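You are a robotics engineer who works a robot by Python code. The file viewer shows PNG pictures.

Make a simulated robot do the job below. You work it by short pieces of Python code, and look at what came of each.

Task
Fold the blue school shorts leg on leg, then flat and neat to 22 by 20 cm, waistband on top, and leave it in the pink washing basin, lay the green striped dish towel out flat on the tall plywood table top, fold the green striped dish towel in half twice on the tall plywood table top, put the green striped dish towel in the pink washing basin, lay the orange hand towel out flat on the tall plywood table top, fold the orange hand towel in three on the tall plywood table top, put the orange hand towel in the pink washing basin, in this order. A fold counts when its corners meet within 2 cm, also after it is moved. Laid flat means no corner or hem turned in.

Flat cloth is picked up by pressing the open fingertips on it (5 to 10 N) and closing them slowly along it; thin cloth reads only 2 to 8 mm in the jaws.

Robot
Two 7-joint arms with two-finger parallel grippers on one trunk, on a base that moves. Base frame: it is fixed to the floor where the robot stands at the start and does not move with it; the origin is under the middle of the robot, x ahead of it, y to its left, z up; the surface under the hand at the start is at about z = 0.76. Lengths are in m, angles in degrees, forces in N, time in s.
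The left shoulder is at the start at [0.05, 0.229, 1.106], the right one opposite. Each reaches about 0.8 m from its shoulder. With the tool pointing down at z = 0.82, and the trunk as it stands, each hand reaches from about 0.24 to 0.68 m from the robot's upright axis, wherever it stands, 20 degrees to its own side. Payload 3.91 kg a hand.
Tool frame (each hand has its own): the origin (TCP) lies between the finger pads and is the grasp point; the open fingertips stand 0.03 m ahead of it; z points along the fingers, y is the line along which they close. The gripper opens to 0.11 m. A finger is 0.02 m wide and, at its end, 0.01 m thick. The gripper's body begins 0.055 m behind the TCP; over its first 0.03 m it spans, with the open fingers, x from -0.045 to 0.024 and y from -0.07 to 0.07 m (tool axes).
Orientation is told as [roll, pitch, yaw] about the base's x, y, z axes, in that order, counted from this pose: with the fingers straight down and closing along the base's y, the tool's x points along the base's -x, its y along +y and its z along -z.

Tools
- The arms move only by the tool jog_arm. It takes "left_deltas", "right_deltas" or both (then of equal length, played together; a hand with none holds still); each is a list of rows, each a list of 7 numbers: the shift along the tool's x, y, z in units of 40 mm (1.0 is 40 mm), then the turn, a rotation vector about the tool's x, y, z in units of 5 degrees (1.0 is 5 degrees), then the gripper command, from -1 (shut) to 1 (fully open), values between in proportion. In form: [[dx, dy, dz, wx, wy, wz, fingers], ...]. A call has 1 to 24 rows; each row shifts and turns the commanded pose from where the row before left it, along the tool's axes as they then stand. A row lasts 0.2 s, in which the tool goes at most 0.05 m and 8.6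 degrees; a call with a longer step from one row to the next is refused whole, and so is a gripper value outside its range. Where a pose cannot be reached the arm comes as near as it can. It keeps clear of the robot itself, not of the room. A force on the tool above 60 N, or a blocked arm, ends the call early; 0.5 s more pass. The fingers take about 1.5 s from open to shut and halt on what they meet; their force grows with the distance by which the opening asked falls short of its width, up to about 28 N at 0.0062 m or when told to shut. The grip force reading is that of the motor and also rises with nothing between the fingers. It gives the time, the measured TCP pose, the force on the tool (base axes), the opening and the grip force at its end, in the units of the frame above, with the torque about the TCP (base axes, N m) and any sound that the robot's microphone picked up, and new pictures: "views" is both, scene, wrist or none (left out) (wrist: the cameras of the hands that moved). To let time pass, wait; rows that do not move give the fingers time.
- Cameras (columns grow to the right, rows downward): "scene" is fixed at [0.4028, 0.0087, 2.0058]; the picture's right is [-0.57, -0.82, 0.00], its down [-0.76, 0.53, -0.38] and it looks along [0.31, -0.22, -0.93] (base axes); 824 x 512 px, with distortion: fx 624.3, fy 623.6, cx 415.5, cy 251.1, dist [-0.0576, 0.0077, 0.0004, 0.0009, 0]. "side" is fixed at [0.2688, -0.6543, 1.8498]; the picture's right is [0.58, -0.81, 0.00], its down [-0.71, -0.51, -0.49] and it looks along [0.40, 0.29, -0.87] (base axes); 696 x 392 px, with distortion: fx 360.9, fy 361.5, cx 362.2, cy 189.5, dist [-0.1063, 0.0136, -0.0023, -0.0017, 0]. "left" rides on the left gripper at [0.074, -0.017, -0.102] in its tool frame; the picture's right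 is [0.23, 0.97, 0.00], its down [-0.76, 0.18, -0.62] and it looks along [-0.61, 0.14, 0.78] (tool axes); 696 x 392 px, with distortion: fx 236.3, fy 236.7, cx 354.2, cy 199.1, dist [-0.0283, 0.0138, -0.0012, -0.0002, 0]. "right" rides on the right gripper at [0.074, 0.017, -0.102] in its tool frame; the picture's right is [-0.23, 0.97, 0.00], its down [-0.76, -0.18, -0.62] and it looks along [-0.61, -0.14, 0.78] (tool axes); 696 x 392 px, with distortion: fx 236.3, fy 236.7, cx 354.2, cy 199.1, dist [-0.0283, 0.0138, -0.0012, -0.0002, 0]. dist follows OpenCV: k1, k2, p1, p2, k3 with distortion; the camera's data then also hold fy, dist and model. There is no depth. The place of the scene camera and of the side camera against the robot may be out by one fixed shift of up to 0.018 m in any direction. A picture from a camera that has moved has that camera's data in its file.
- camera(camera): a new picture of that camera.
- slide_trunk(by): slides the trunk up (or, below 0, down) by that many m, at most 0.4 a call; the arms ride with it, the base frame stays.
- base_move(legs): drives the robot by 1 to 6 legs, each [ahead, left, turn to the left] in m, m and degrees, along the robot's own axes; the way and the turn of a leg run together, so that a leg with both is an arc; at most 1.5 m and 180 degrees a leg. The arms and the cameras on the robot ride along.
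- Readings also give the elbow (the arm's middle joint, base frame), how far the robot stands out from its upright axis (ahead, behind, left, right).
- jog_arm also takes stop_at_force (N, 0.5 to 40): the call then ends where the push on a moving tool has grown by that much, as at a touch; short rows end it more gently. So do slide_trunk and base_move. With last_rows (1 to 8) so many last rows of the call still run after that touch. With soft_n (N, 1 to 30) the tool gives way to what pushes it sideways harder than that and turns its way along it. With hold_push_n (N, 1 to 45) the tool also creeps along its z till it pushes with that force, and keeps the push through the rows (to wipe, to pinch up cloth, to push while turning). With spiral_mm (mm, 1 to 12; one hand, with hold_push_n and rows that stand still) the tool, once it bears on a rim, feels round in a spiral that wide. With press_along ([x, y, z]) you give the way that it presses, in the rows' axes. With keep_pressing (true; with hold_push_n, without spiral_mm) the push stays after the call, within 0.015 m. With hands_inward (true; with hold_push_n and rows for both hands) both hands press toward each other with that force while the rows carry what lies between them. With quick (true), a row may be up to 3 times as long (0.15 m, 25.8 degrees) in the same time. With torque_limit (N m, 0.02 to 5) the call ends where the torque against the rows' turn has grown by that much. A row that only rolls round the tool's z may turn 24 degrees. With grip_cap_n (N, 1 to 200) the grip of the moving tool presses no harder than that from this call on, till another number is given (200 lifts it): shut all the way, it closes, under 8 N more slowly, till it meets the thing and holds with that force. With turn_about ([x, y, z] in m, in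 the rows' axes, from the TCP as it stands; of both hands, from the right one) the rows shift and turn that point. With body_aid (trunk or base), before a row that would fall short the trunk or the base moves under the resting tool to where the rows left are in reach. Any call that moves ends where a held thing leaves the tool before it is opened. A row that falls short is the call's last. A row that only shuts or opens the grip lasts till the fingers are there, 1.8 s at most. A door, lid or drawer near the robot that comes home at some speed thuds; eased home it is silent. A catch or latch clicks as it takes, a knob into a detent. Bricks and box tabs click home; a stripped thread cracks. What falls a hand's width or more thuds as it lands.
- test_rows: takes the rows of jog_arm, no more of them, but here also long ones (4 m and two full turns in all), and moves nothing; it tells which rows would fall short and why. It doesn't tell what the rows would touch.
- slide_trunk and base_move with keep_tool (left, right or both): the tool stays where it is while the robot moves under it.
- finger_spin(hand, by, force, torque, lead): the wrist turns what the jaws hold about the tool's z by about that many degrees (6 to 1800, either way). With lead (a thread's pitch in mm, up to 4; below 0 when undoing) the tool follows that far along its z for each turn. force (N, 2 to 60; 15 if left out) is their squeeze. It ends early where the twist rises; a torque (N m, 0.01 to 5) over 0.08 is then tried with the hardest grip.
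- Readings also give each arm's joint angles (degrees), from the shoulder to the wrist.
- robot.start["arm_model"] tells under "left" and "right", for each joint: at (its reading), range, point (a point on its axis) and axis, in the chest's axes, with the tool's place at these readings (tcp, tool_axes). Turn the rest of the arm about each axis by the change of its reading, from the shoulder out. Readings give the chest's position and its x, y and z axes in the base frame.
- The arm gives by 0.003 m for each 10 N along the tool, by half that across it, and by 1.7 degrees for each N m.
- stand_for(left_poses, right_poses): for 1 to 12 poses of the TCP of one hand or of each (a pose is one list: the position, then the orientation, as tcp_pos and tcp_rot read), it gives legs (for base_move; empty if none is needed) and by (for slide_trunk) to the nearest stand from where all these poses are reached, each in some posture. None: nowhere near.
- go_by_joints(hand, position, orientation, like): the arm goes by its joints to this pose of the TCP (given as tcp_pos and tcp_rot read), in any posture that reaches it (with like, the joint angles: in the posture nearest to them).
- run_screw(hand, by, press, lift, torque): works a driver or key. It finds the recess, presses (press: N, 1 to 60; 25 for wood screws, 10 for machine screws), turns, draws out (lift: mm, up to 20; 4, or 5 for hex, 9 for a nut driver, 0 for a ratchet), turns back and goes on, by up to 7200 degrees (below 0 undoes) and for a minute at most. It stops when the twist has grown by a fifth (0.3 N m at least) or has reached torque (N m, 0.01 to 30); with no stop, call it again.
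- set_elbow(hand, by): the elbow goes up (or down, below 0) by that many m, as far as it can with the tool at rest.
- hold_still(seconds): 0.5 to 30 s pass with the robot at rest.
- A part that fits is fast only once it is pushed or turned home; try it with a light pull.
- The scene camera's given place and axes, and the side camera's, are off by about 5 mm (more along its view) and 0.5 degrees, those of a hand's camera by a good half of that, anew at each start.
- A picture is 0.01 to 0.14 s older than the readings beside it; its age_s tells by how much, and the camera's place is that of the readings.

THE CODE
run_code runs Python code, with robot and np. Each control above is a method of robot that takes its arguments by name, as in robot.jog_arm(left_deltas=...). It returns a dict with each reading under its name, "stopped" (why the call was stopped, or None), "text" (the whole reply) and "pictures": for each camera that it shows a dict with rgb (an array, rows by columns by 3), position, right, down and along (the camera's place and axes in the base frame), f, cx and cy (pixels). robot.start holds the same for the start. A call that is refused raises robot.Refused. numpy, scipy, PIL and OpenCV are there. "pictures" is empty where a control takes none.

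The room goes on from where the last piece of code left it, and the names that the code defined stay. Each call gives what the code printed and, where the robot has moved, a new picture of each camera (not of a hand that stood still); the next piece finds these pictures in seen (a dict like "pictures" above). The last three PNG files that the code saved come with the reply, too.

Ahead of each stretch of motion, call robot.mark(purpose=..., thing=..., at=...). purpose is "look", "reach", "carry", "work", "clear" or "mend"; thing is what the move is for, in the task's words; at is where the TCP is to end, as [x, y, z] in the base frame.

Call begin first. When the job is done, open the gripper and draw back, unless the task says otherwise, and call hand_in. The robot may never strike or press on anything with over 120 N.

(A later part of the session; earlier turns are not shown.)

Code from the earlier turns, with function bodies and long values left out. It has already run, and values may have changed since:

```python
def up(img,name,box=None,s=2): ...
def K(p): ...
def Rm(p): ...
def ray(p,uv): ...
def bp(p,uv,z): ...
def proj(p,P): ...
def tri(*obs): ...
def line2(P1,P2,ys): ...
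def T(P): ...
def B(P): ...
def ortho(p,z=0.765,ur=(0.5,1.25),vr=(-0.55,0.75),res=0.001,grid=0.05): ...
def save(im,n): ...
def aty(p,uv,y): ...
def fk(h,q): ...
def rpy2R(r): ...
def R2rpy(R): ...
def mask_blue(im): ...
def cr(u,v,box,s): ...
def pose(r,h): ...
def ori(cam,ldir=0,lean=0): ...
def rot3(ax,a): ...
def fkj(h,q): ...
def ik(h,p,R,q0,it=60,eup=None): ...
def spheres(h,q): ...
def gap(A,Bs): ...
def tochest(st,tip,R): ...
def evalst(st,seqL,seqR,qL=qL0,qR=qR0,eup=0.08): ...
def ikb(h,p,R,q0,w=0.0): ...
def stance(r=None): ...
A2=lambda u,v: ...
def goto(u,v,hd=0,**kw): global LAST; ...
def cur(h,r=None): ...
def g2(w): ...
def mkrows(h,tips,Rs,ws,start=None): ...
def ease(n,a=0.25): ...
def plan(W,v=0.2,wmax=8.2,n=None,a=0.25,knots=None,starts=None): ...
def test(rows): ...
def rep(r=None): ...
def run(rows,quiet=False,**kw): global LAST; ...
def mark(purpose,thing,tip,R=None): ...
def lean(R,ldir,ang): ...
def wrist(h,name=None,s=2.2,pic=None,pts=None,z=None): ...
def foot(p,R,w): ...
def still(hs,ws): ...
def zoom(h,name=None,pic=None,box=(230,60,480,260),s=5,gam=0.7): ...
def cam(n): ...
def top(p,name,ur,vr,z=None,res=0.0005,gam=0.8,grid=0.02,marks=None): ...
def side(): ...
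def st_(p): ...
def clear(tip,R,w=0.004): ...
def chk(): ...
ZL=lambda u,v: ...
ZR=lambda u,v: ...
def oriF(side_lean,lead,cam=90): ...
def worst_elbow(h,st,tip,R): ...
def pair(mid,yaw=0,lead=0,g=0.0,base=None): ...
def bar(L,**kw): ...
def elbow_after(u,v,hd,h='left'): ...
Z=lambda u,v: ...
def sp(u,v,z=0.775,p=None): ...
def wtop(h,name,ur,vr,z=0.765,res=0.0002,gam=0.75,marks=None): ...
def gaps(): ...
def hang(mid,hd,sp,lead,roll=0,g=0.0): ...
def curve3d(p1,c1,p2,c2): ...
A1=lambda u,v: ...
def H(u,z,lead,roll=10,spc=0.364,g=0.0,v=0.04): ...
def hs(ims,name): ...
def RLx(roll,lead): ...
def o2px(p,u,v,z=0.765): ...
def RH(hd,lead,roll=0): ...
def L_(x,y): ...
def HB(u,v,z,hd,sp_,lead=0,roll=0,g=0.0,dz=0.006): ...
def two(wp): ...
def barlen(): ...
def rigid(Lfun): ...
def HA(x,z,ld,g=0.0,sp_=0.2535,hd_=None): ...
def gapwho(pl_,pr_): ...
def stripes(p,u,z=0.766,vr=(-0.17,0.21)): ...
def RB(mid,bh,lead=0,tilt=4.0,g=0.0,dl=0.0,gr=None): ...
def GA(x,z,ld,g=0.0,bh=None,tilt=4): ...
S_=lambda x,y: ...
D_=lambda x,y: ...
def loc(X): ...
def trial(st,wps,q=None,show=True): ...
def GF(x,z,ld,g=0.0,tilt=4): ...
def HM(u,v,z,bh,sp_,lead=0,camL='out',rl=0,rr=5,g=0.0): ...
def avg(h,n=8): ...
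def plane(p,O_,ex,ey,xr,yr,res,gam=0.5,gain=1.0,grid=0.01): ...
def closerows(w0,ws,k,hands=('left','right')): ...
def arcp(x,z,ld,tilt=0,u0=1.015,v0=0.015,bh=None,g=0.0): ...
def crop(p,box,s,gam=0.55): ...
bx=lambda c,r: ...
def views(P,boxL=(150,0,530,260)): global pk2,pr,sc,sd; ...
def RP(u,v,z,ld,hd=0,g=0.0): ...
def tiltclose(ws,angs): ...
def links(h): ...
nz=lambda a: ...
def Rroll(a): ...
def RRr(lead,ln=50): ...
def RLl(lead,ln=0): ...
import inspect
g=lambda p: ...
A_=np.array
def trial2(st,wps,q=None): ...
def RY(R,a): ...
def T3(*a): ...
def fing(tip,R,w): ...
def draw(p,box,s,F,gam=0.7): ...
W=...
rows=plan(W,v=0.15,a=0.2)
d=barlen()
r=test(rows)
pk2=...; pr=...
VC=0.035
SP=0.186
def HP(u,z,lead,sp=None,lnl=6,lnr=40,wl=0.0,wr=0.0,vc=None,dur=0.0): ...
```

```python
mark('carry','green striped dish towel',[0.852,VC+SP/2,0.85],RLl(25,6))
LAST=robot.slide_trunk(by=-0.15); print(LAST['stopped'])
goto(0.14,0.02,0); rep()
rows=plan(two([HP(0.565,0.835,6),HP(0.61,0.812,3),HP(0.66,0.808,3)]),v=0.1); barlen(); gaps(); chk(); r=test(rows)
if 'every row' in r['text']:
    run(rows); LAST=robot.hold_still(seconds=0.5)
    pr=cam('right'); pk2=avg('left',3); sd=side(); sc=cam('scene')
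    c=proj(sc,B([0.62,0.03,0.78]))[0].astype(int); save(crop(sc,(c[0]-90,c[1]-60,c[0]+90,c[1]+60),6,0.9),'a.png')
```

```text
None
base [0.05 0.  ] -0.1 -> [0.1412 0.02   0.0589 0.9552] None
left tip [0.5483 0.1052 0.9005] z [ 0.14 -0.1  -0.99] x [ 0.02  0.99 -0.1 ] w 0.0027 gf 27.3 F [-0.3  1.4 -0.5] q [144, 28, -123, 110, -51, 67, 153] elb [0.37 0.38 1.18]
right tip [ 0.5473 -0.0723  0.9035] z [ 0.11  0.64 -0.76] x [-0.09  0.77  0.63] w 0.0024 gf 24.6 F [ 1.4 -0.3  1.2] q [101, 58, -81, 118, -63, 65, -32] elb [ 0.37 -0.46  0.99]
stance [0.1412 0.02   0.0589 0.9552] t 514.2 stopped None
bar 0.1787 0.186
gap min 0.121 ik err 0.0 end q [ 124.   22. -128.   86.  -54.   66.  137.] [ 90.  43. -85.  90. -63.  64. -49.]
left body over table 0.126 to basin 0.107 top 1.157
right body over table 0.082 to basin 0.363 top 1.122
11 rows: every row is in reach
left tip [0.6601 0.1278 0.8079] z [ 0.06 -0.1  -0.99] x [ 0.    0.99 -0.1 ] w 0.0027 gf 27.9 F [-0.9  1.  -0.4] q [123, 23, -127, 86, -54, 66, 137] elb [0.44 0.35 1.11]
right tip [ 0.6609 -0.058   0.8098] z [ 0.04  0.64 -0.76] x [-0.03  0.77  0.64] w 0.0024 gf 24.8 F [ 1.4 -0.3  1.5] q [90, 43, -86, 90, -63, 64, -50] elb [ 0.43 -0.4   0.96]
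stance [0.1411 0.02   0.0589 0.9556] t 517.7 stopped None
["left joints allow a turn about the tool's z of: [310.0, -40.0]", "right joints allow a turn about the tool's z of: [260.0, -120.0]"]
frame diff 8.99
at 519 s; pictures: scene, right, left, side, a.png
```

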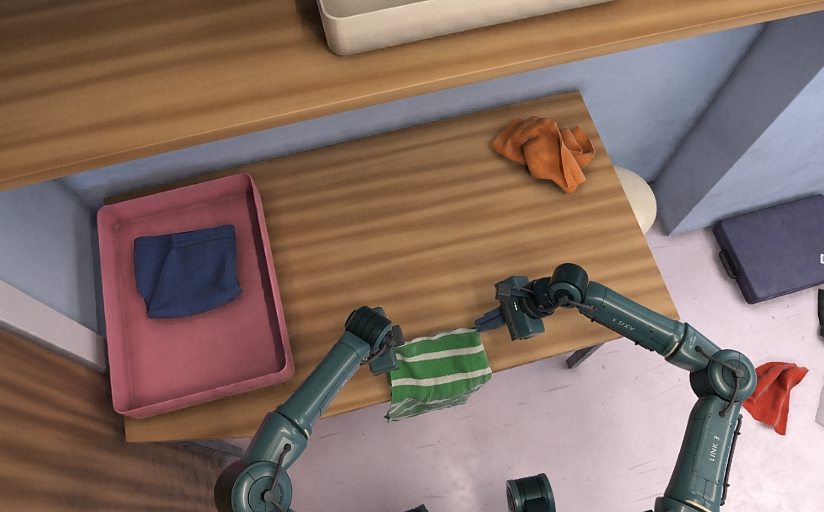

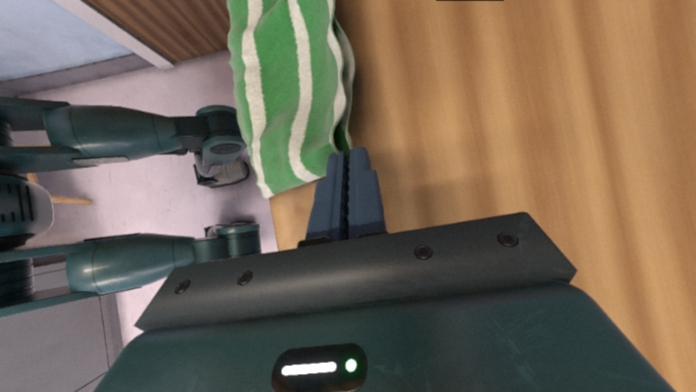

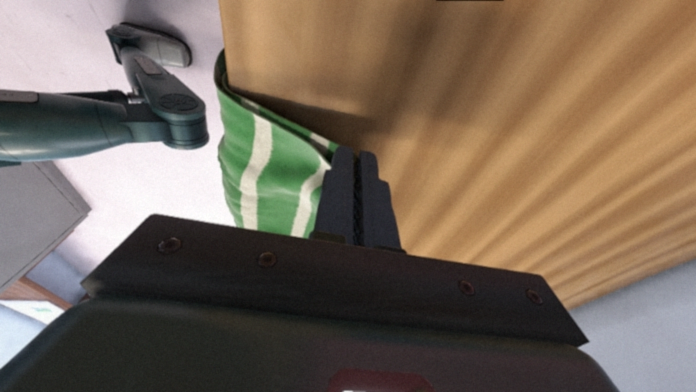

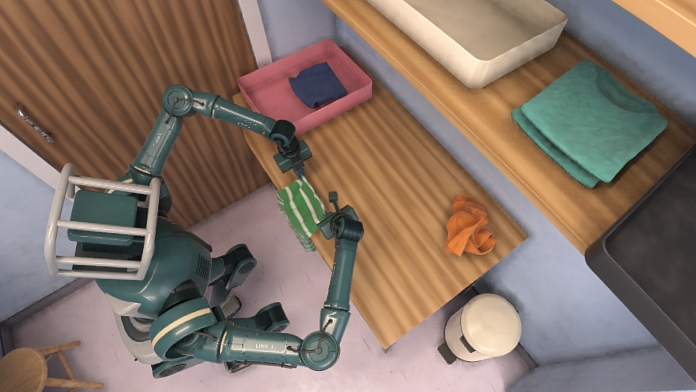

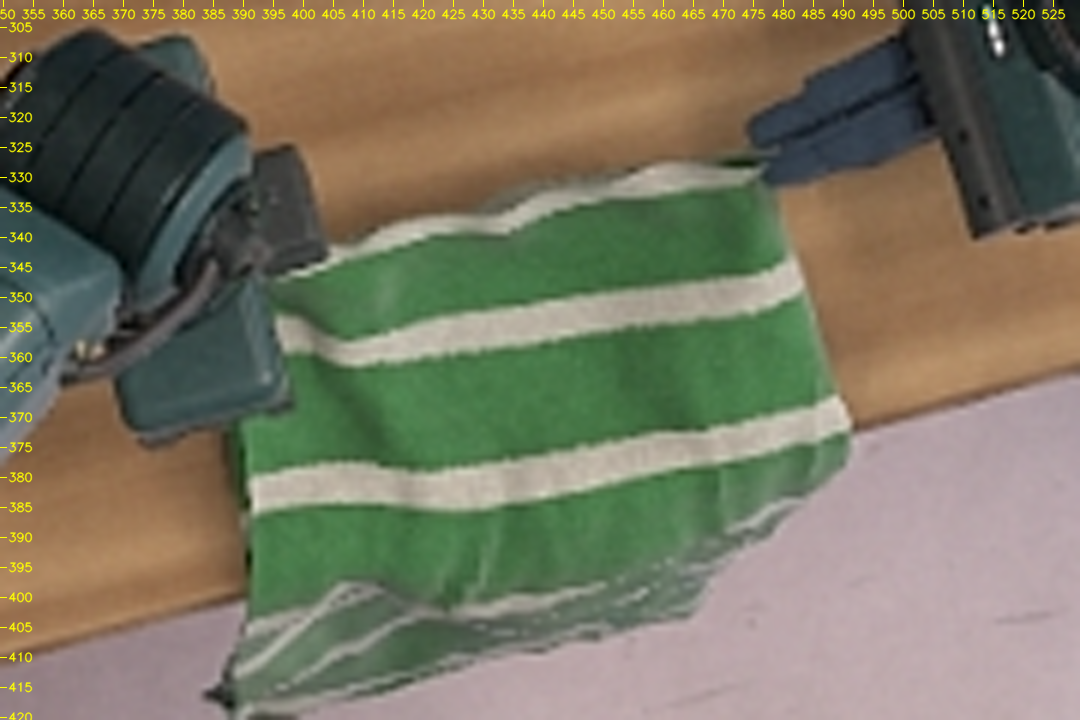

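```python
SP=0.189
rows=plan(two([HP(0.73,0.806,6),HP(0.80,0.815,14),HP(0.858,0.842,26)]),v=0.09); barlen(); gaps(); chk(); r=test(rows)
if 'every row' in r['text']:
    run(rows); LAST=robot.hold_still(seconds=0.5)
    pr=avg('right',2); pk2=avg('left',4); sd=side(); sc=avg('scene',3)
    top(sc,'a.png',(0.55,0.90),(-0.14,0.22),res=0.0004)
```

```text
bar 0.1867 0.189
gap min 0.13 ik err 0.0 end q [ 110.    7. -125.   41.  -59.   60.  117.] [ 91.  16. -80.  35. -64.  64. -87.]
left body over table 0.117 to basin 0.1 top 1.094
right body over table 0.074 to basin 0.364 top 1.055
12 rows: every row is in reach
left tip [0.8584 0.1289 0.841 ] z [ 0.43 -0.11 -0.9 ] x [ 0.05  0.99 -0.1 ] w 0.0027 gf 28.2 F [-0.8  1.8  0. ] q [109, 7, -124, 40, -60, 60, 116] elb [0.49 0.27 1.05]
right tip [ 0.8576 -0.0593  0.8439] z [ 0.33  0.64 -0.69] x [-0.28  0.77  0.58] w 0.0024 gf 25.2 F [ 0.6 -0.7  2.6] q [90, 16, -78, 34, -65, 65, -88] elb [ 0.5  -0.27  0.96]
stance [0.1412 0.02   0.0589 0.9556] t 521.5 stopped None
["left joints allow a turn about the tool's z of: [290.0, -60.0]", "right joints allow a turn about the tool's z of: [270.0, -80.0]"]
frame diff 2.64
frame diff 2.59
frame diff 1.62
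at 522 s; pictures: scene, right, left, side, a.png
```

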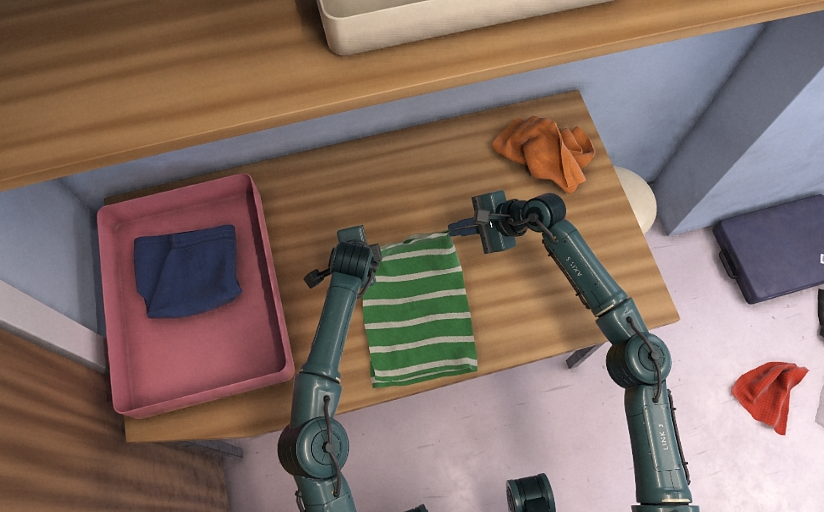

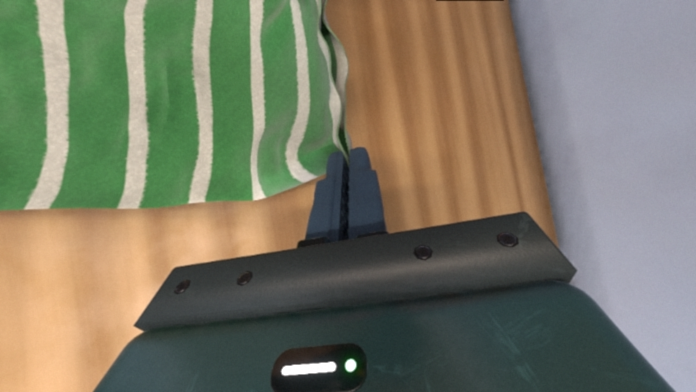

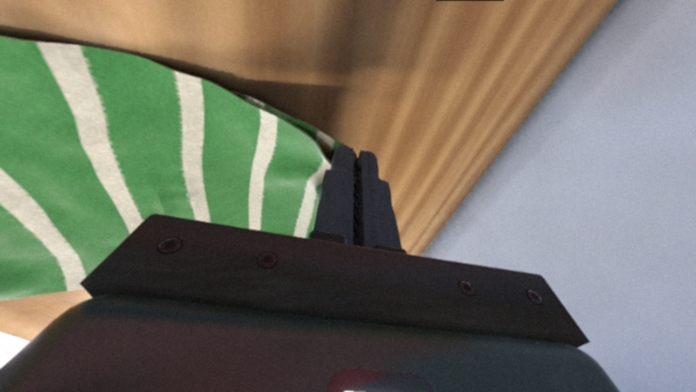

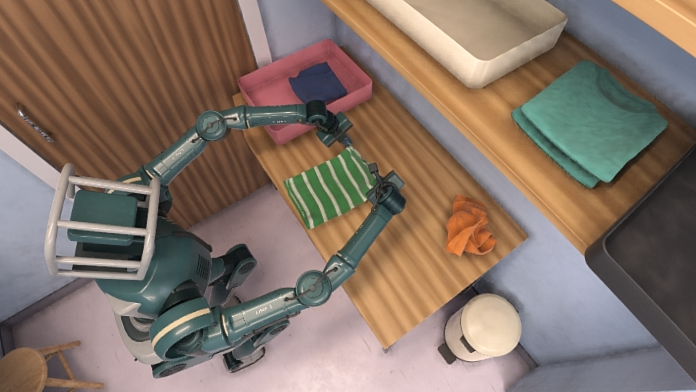

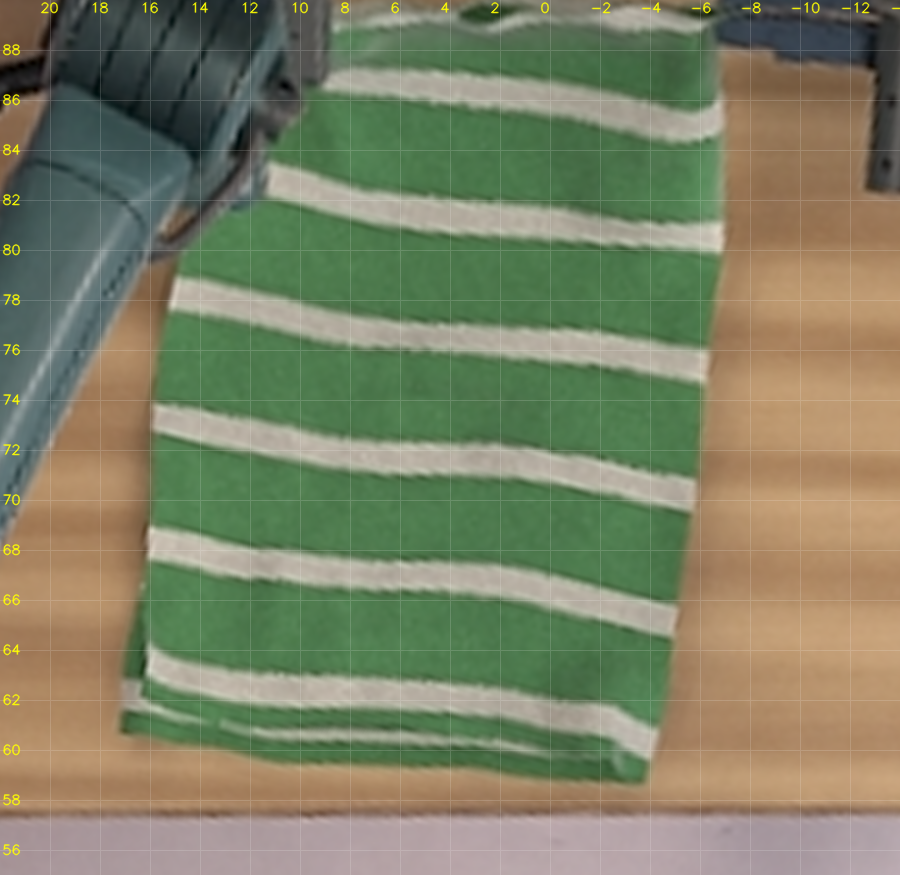

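```python
pk2=avg('left',8); pr=avg('right',4)
save(crop(pk2,(160,50,380,230),6,0.6),'a.png'); save(crop(pr,(230,0,400,220),5,0.8),'b.png')
sdd=[side() for _ in range(4)]; sd=dict(sdd[0]); sd['rgb']=np.mean([s['rgb'] for s in sdd],0)
save(crop(sd,(275,135,395,235),9,0.8),'c.png')
```

```text
frame diff 6.06
frame diff 7.3
at 522 s; pictures: a.png, b.png, c.png
```

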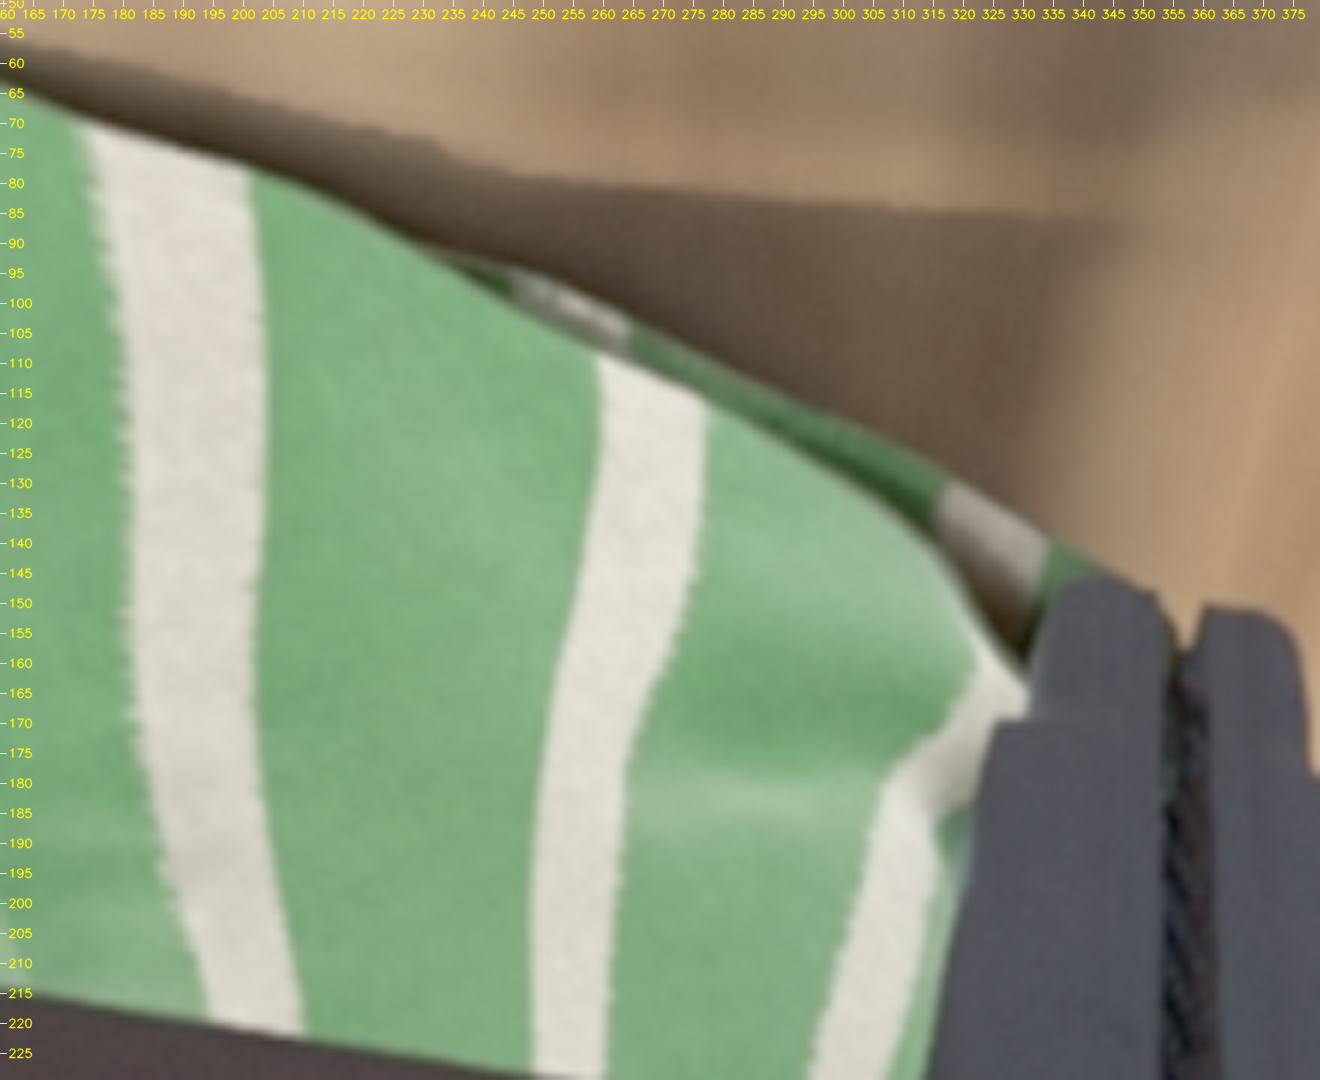

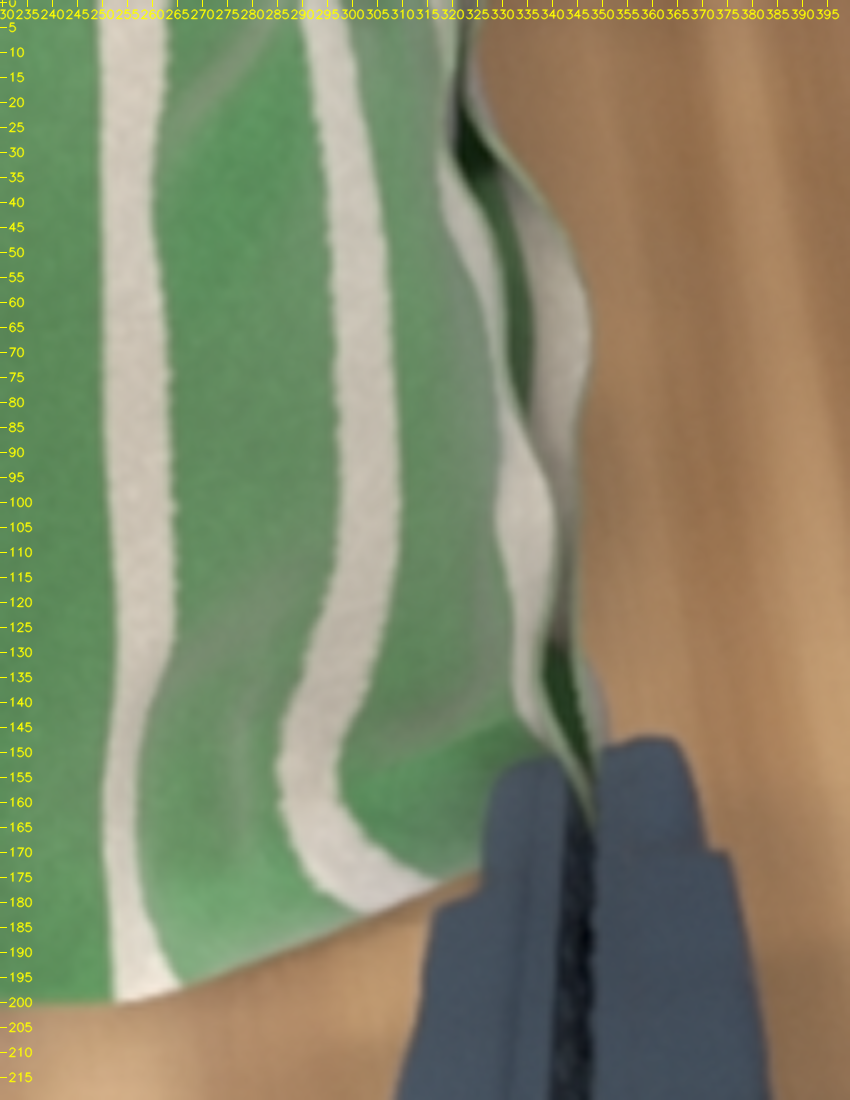

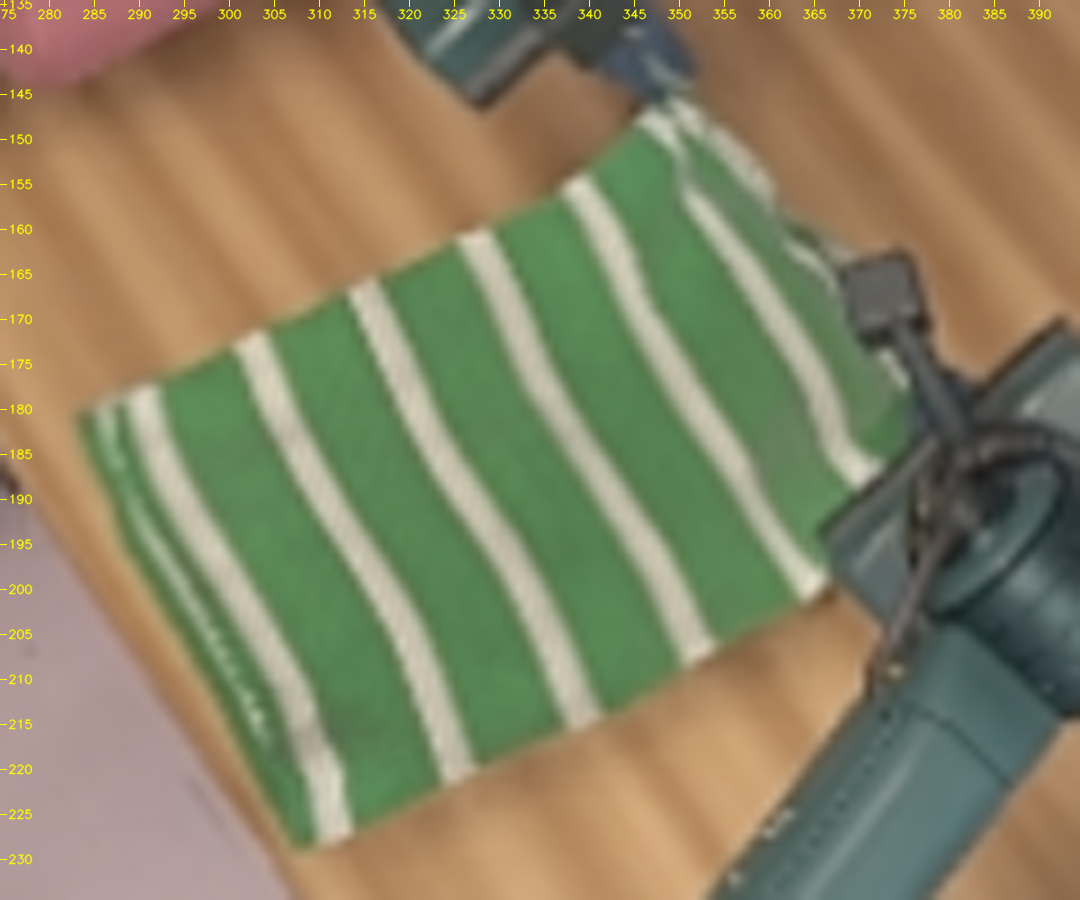

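```python
def vcam(h,tip,R,ref=None):
    ref=ref or (pr if h=='right' else pk2); s=1 if h=='right' else -1
    p=dict(ref); tcp=A_(tip)-R[:,2]*0.03
    rt,dn,al=A_([-0.23*s,0.97,0]),A_([-0.76,-0.18*s,-0.62]),A_([-0.61,-0.14*s,0.78])
    p['position']=B(tcp+R@[0.074,0.017*s,-0.102]); p['right']=B(R@rt); p['down']=B(R@dn); p['along']=B(R@al); return p
tl,Rl=cur('left'); G=tl-Rl[:,2]*0.03-Rl[:,0]*0.012
print(proj(vcam('right',*cur('right')),B(G)),proj(pr,B(G)))
for t,ln_ in (([0.8576,-0.059,0.844],60),([0.8576,-0.059,0.844],72),([0.85,-0.052,0.875],55),([0.85,-0.052,0.875],65),([0.84,-0.045,0.895],50)):
    print(t,ln_,proj(vcam('right',t,RRr(26,ln_)),B(G)).round(), np.linalg.norm(A_(t)-tl).round(3))
```

```text
[[ 288.5556 -176.1093]] [[ 286.619  -177.0657]]
[0.8576, -0.059, 0.844] 60 [[322. -42.]] 0.188
[0.8576, -0.059, 0.844] 72 [[335.   7.]] 0.188
[0.85, -0.052, 0.875] 55 [[321. -11.]] 0.184
[0.85, -0.052, 0.875] 65 [[331.  25.]] 0.184
[0.84, -0.045, 0.895] 50 [[325.   3.]] 0.183
at 522 s; pictures: none, as the robot has not moved
```

```python
rows=plan({'right':[(A_([0.851,-0.052,0.872]),RRr(22,69),0.0)]},v=0.1); gaps(); r=test(rows)
if 'every row' in r['text']:
    mark('look','green striped dish towel',[0.851,-0.052,0.872],RRr(22,69)); run(rows)
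    pr=avg('right',6); pk2=avg('left',4)
    c=proj(pr,B(G))[0].astype(int); print(c)
    save(crop(pr,(c[0]-50,0,c[0]+50,c[1]+70),10,0.7),'a.png')
```

```text
gap min 0.142 ik err 0.015 end q [ 109.    7. -124.   40.  -60.   60.  117.] [  88.    8.  -67.    7.  -42.   80. -110.]
5 rows: right hand would fall short: row 3, 4, 5 (row 3: the arm is stretched; short by 0.002 m and 3.0 degrees; no clear posture reaches the last pose from here; it does with the base 0.1 m ahead and 0.0 to the left; it does with the tool turned by [6.0, -14.0, -26.0] degrees about the base axes; with body_aid the robot looks for a place from which the rows are in reach)
at 522 s; pictures: scene, side
```

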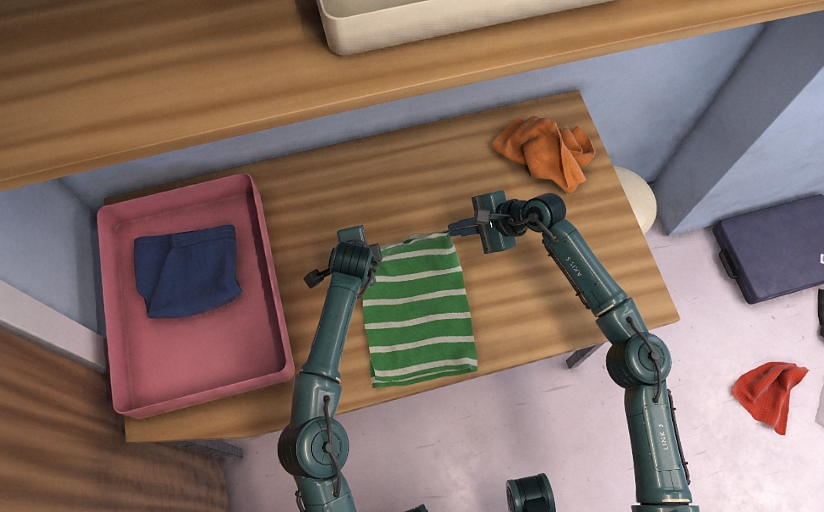

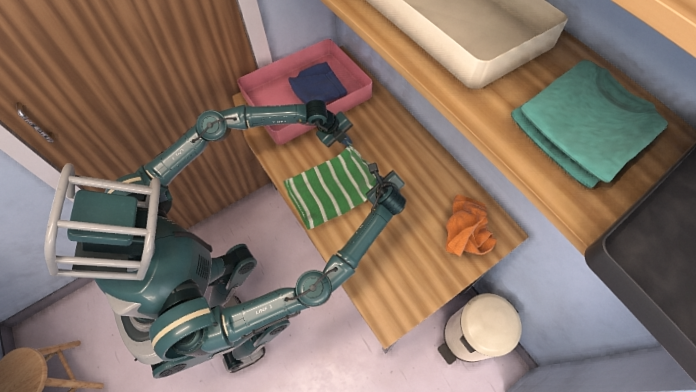

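```python
W={'left':[(A_([0.825,0.131,0.862]),RLl(20,6),0.0),(A_([0.785,0.134,0.872]),RLl(12,6),0.0)],'right':[(A_([0.82,-0.056,0.872]),RRr(20,52),0.0),(A_([0.775,-0.051,0.890]),RRr(14,66),0.0)]}
rows=plan(W,v=0.08); barlen(); gaps(); r=test(rows)
if 'every row' in r['text']:
    mark('work','green striped dish towel',W['left'][-1][0],W['left'][-1][1]); run(rows); LAST=robot.hold_still(seconds=0.5)
    pr=avg('right',6); pk2=avg('left',6); sc=avg('scene',3)
    tl,Rl=cur('left'); G=tl-Rl[:,2]*0.02-Rl[:,0]*0.012
    c=proj(pr,B(G))[0].astype(int); print(c)
    save(crop(pr,(c[0]-50,0,c[0]+50,max(c[1],0)+70),10,0.7),'a.png')
    top(pk2,'b.png',(0.56,0.72),(0.06,0.22),res=0.0002,grid=0.01,gam=0.7)
    top(sc,'c.png',(0.55,0.80),(-0.10,0.22),res=0.0003)
```

```text
bar 0.1861 0.1881
gap min 0.138 ik err 0.0 end q [ 116.   11. -122.   49.  -55.   75.  120.] [ 82.  29. -66.  53. -48.  70. -83.]
6 rows: every row is in reach
left tip [0.7848 0.1337 0.8726] z [ 0.21 -0.1  -0.97] x [ 0.02  0.99 -0.1 ] w 0.0027 gf 27.4 F [-0.4  1.4 -0.1] q [116, 11, -122, 49, -55, 75, 120] elb [0.47 0.29 1.08]
right tip [ 0.7755 -0.051   0.8893] z [ 0.1   0.91 -0.4 ] x [-0.22  0.41  0.89] w 0.0024 gf 24.6 F [ 1.1 -0.6  2.2] q [82, 28, -66, 53, -48, 70, -83] elb [ 0.47 -0.34  0.92]
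stance [0.1412 0.02   0.0589 0.9556] t 523.8 stopped None
["left joints allow a turn about the tool's z of: [290.0, -60.0]", "right joints allow a turn about the tool's z of: [280.0, -90.0]"]
frame diff 3.96
frame diff 3.13
frame diff 1.63
[341  15]
at 524 s; pictures: scene, right, left, side, a.png, b.png, c.png
```

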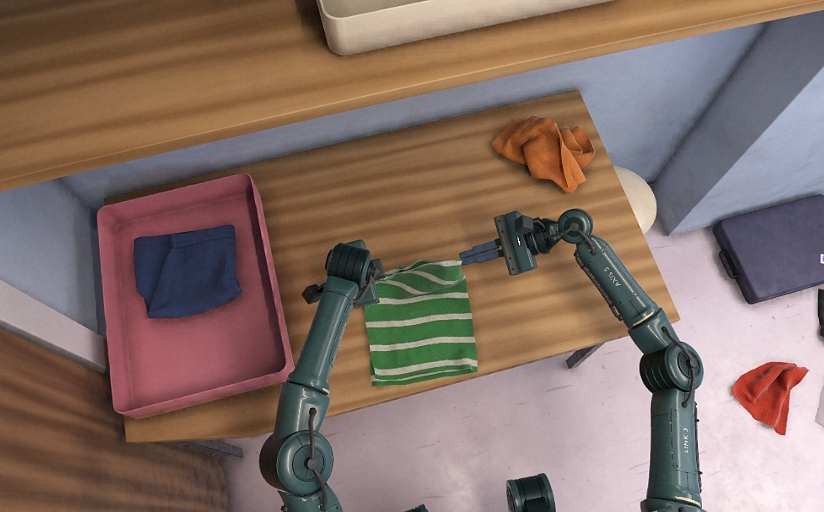

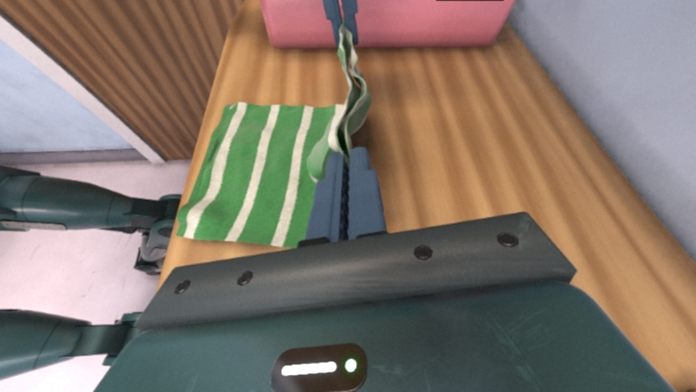

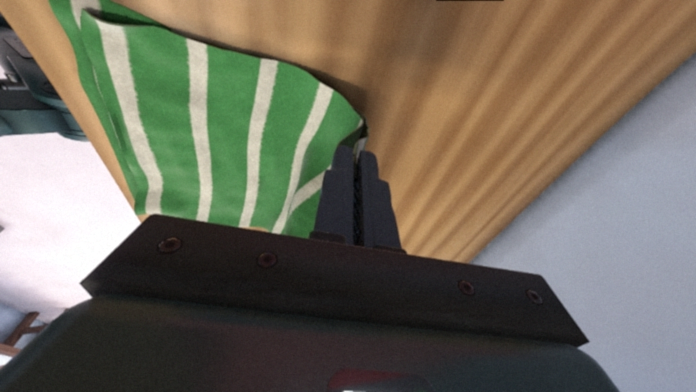

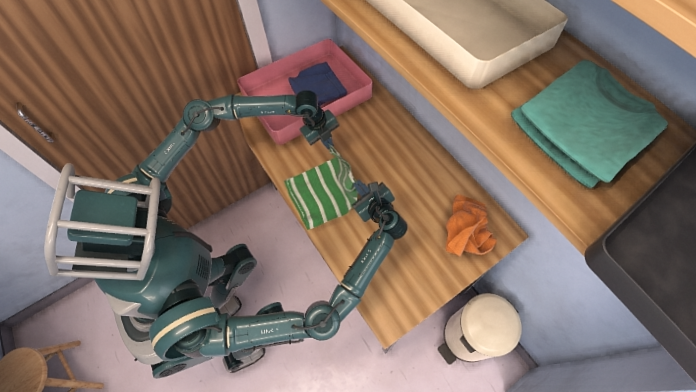

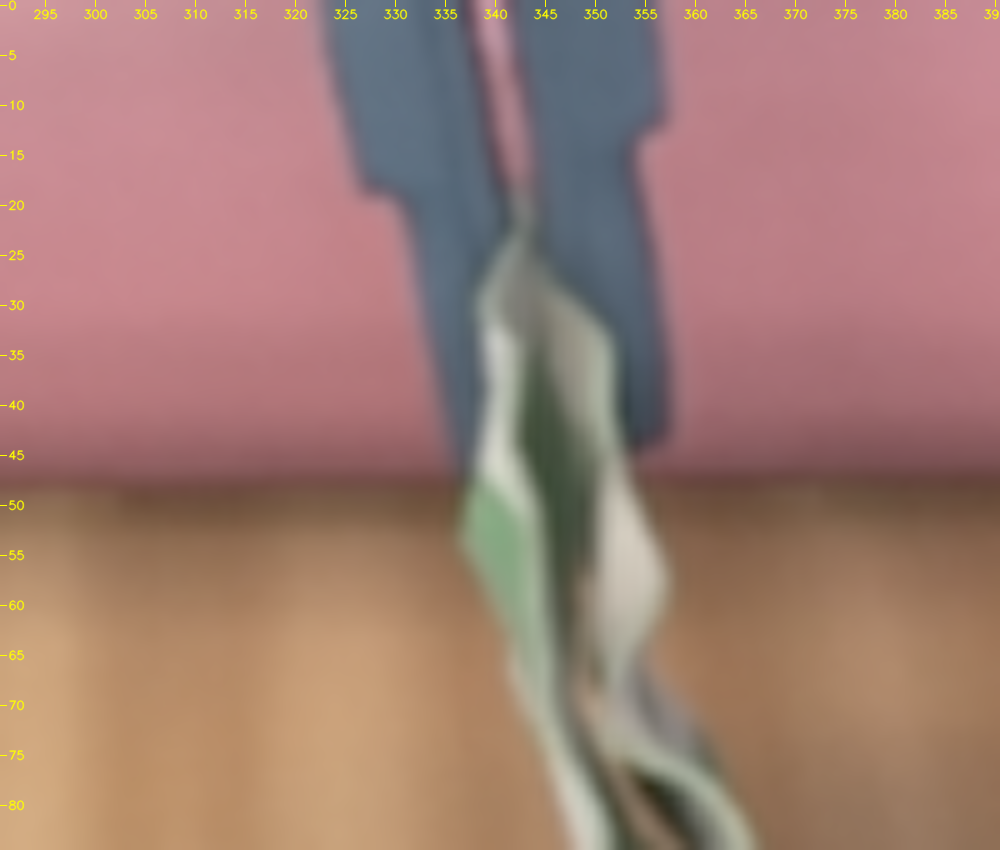

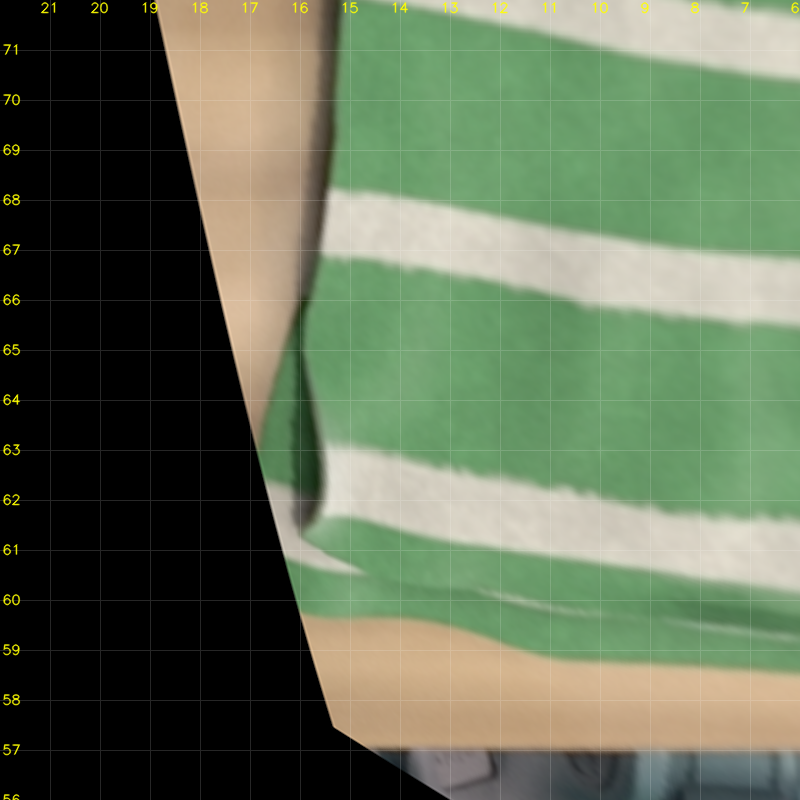

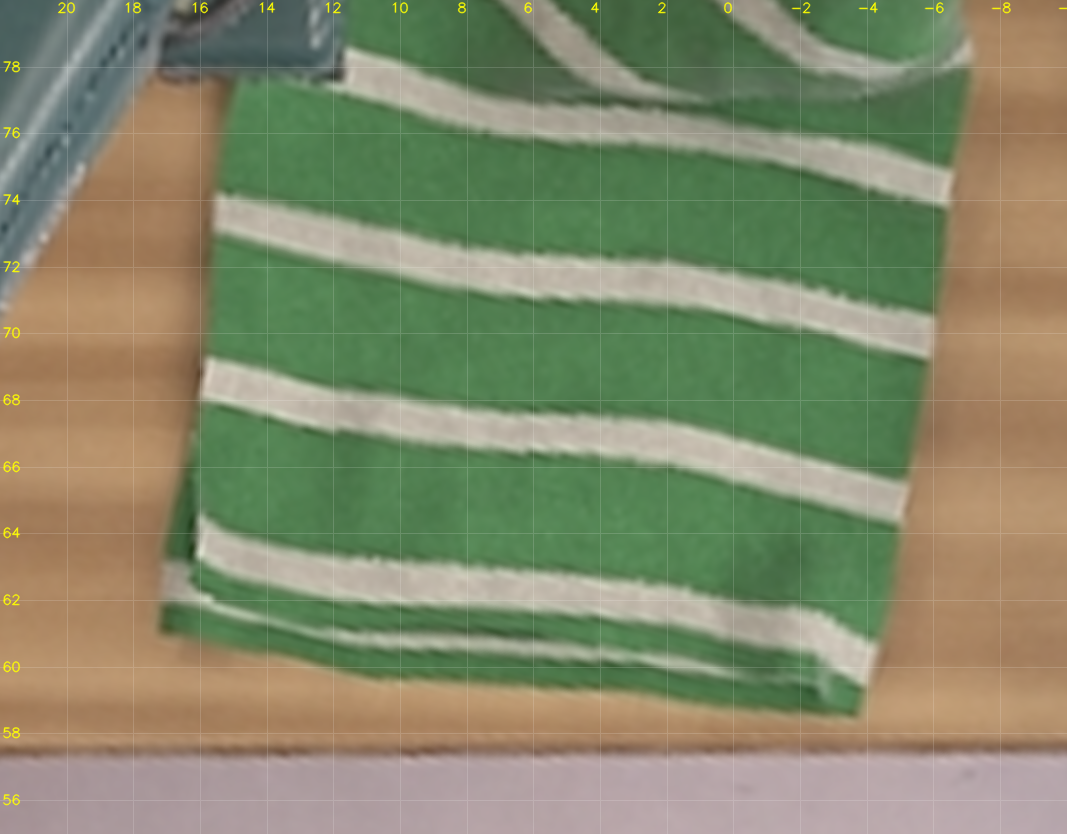

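```python
for zc in (0.955,1.05):
    print(zc)
    trial2([0.14,0.02,0,zc],[HP(0.71,0.95,10),HP(0.63,1.035,8),HP(0.55,1.04,6),HP(0.55,1.02,6),HP(0.63,1.02,8),HP(0.72,0.965,10),HP(0.79,0.89,14)])
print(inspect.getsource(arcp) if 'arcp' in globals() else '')
```

```text
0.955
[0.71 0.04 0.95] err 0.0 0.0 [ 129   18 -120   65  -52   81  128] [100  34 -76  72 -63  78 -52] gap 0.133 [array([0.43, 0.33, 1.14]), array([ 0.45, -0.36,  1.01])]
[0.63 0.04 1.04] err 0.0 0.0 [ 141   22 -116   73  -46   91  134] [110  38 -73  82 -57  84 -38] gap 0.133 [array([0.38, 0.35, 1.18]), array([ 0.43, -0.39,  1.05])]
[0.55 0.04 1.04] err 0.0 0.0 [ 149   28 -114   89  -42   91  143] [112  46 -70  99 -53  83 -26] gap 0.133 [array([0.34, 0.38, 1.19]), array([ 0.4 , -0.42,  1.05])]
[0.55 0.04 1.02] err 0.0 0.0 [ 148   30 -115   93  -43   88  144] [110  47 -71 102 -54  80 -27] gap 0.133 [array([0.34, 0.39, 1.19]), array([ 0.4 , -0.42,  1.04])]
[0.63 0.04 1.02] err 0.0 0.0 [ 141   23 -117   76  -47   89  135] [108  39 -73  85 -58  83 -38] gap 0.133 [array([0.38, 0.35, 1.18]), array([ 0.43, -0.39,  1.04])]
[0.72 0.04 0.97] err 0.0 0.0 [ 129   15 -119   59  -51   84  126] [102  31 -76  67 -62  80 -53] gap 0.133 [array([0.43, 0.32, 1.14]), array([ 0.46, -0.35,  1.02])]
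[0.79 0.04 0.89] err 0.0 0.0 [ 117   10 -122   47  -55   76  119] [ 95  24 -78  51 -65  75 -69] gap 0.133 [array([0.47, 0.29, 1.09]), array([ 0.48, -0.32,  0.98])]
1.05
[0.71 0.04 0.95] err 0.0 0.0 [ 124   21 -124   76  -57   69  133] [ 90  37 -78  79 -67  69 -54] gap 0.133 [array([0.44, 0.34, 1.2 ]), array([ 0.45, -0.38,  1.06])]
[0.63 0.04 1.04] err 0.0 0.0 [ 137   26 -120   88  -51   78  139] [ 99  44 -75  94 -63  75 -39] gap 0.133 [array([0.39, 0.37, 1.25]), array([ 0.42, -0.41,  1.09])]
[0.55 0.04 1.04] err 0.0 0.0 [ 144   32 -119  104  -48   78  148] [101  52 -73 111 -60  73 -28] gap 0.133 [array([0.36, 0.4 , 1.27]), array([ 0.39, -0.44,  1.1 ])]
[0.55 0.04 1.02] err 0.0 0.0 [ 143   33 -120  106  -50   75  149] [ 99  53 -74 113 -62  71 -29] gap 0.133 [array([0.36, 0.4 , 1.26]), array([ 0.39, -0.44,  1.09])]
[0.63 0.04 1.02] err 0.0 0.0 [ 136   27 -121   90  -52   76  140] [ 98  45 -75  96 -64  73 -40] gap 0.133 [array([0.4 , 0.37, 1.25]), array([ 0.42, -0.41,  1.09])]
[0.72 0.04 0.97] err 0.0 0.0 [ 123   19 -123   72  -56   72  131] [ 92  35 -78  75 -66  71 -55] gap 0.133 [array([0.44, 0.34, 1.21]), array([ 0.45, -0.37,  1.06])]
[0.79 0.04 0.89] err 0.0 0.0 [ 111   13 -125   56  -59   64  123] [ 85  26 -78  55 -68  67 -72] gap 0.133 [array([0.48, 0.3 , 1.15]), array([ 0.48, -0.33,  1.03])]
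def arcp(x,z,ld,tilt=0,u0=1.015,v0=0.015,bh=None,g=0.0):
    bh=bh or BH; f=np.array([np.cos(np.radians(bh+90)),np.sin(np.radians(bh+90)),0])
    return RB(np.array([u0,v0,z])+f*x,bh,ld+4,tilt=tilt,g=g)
at 524 s; pictures: none, as the robot has not moved
```

```python
def HQ(u,z,lead,dz=0.016,du=0.0,sp=None,lnl=6,lnr=40,wl=0.0,wr=0.0,vc=None):
    sp=SP if sp is None else sp; vc=VC if vc is None else vc
    return (A_([u,vc+sp/2,z]),RLl(lead,lnl),wl),(A_([u+du,vc-sp/2,z+dz]),RRr(lead,lnr),wr)
SP=0.188
rows=plan(two([HQ(0.72,0.945,8,du=-0.008,vc=0.045,lnr=48),HQ(0.635,1.035,4,vc=0.05),HQ(0.575,1.066,2,vc=0.045),HQ(0.545,1.045,2,vc=0.04),HQ(0.543,1.025,2,vc=0.04)]),v=0.15); barlen(); gaps(); r=test(rows)
if 'every row' in r['text']:
    mark('mend','green striped dish towel',[0.543,0.134,1.025],RLl(2,6)); run(rows); LAST=robot.hold_still(seconds=2.0)
    pr=avg('right',3); pk2=avg('left',6); sc=avg('scene',3); sd=side()
    save(crop(pk2,(280,10,400,170),6,0.5),'a.png')
    c=proj(sc,B([0.54,0.04,0.85]))[0].astype(int); save(crop(sc,(c[0]-70,c[1]-50,c[0]+90,c[1]+50),7,0.8),'b.png')
```

```text
bar 0.1865 0.1891
gap min 0.133 ik err 0.0 end q [ 147.   29. -115.   90.  -40.   92.  143.] [113.  45. -72.  98. -50.  83. -25.]
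13 rows: every row is in reach
left tip [0.5429 0.1346 1.0255] z [ 0.03 -0.11 -0.99] x [ 0.    0.99 -0.11] w 0.0027 gf 28.0 F [-0.2  1.  -0.3] q [149, 29, -117, 90, -39, 92, 142] elb [0.34 0.38 1.19]
right tip [ 0.5434 -0.0537  1.0409] z [ 0.02  0.65 -0.76] x [-0.02  0.76  0.65] w 0.0024 gf 25.0 F [ 1.5 -0.5  0.5] q [114, 45, -73, 98, -49, 82, -25] elb [ 0.4  -0.41  1.05]
stance [0.1411 0.0199 0.0589 0.9553] t 527.4 stopped None
["left joints allow a turn about the tool's z of: [330.0, -50.0]", "right joints allow a turn about the tool's z of: [240.0, -160.0]"]
frame diff 1.42
frame diff 19.8
frame diff 1.63
at 530 s; pictures: scene, right, left, side, a.png, b.png
```

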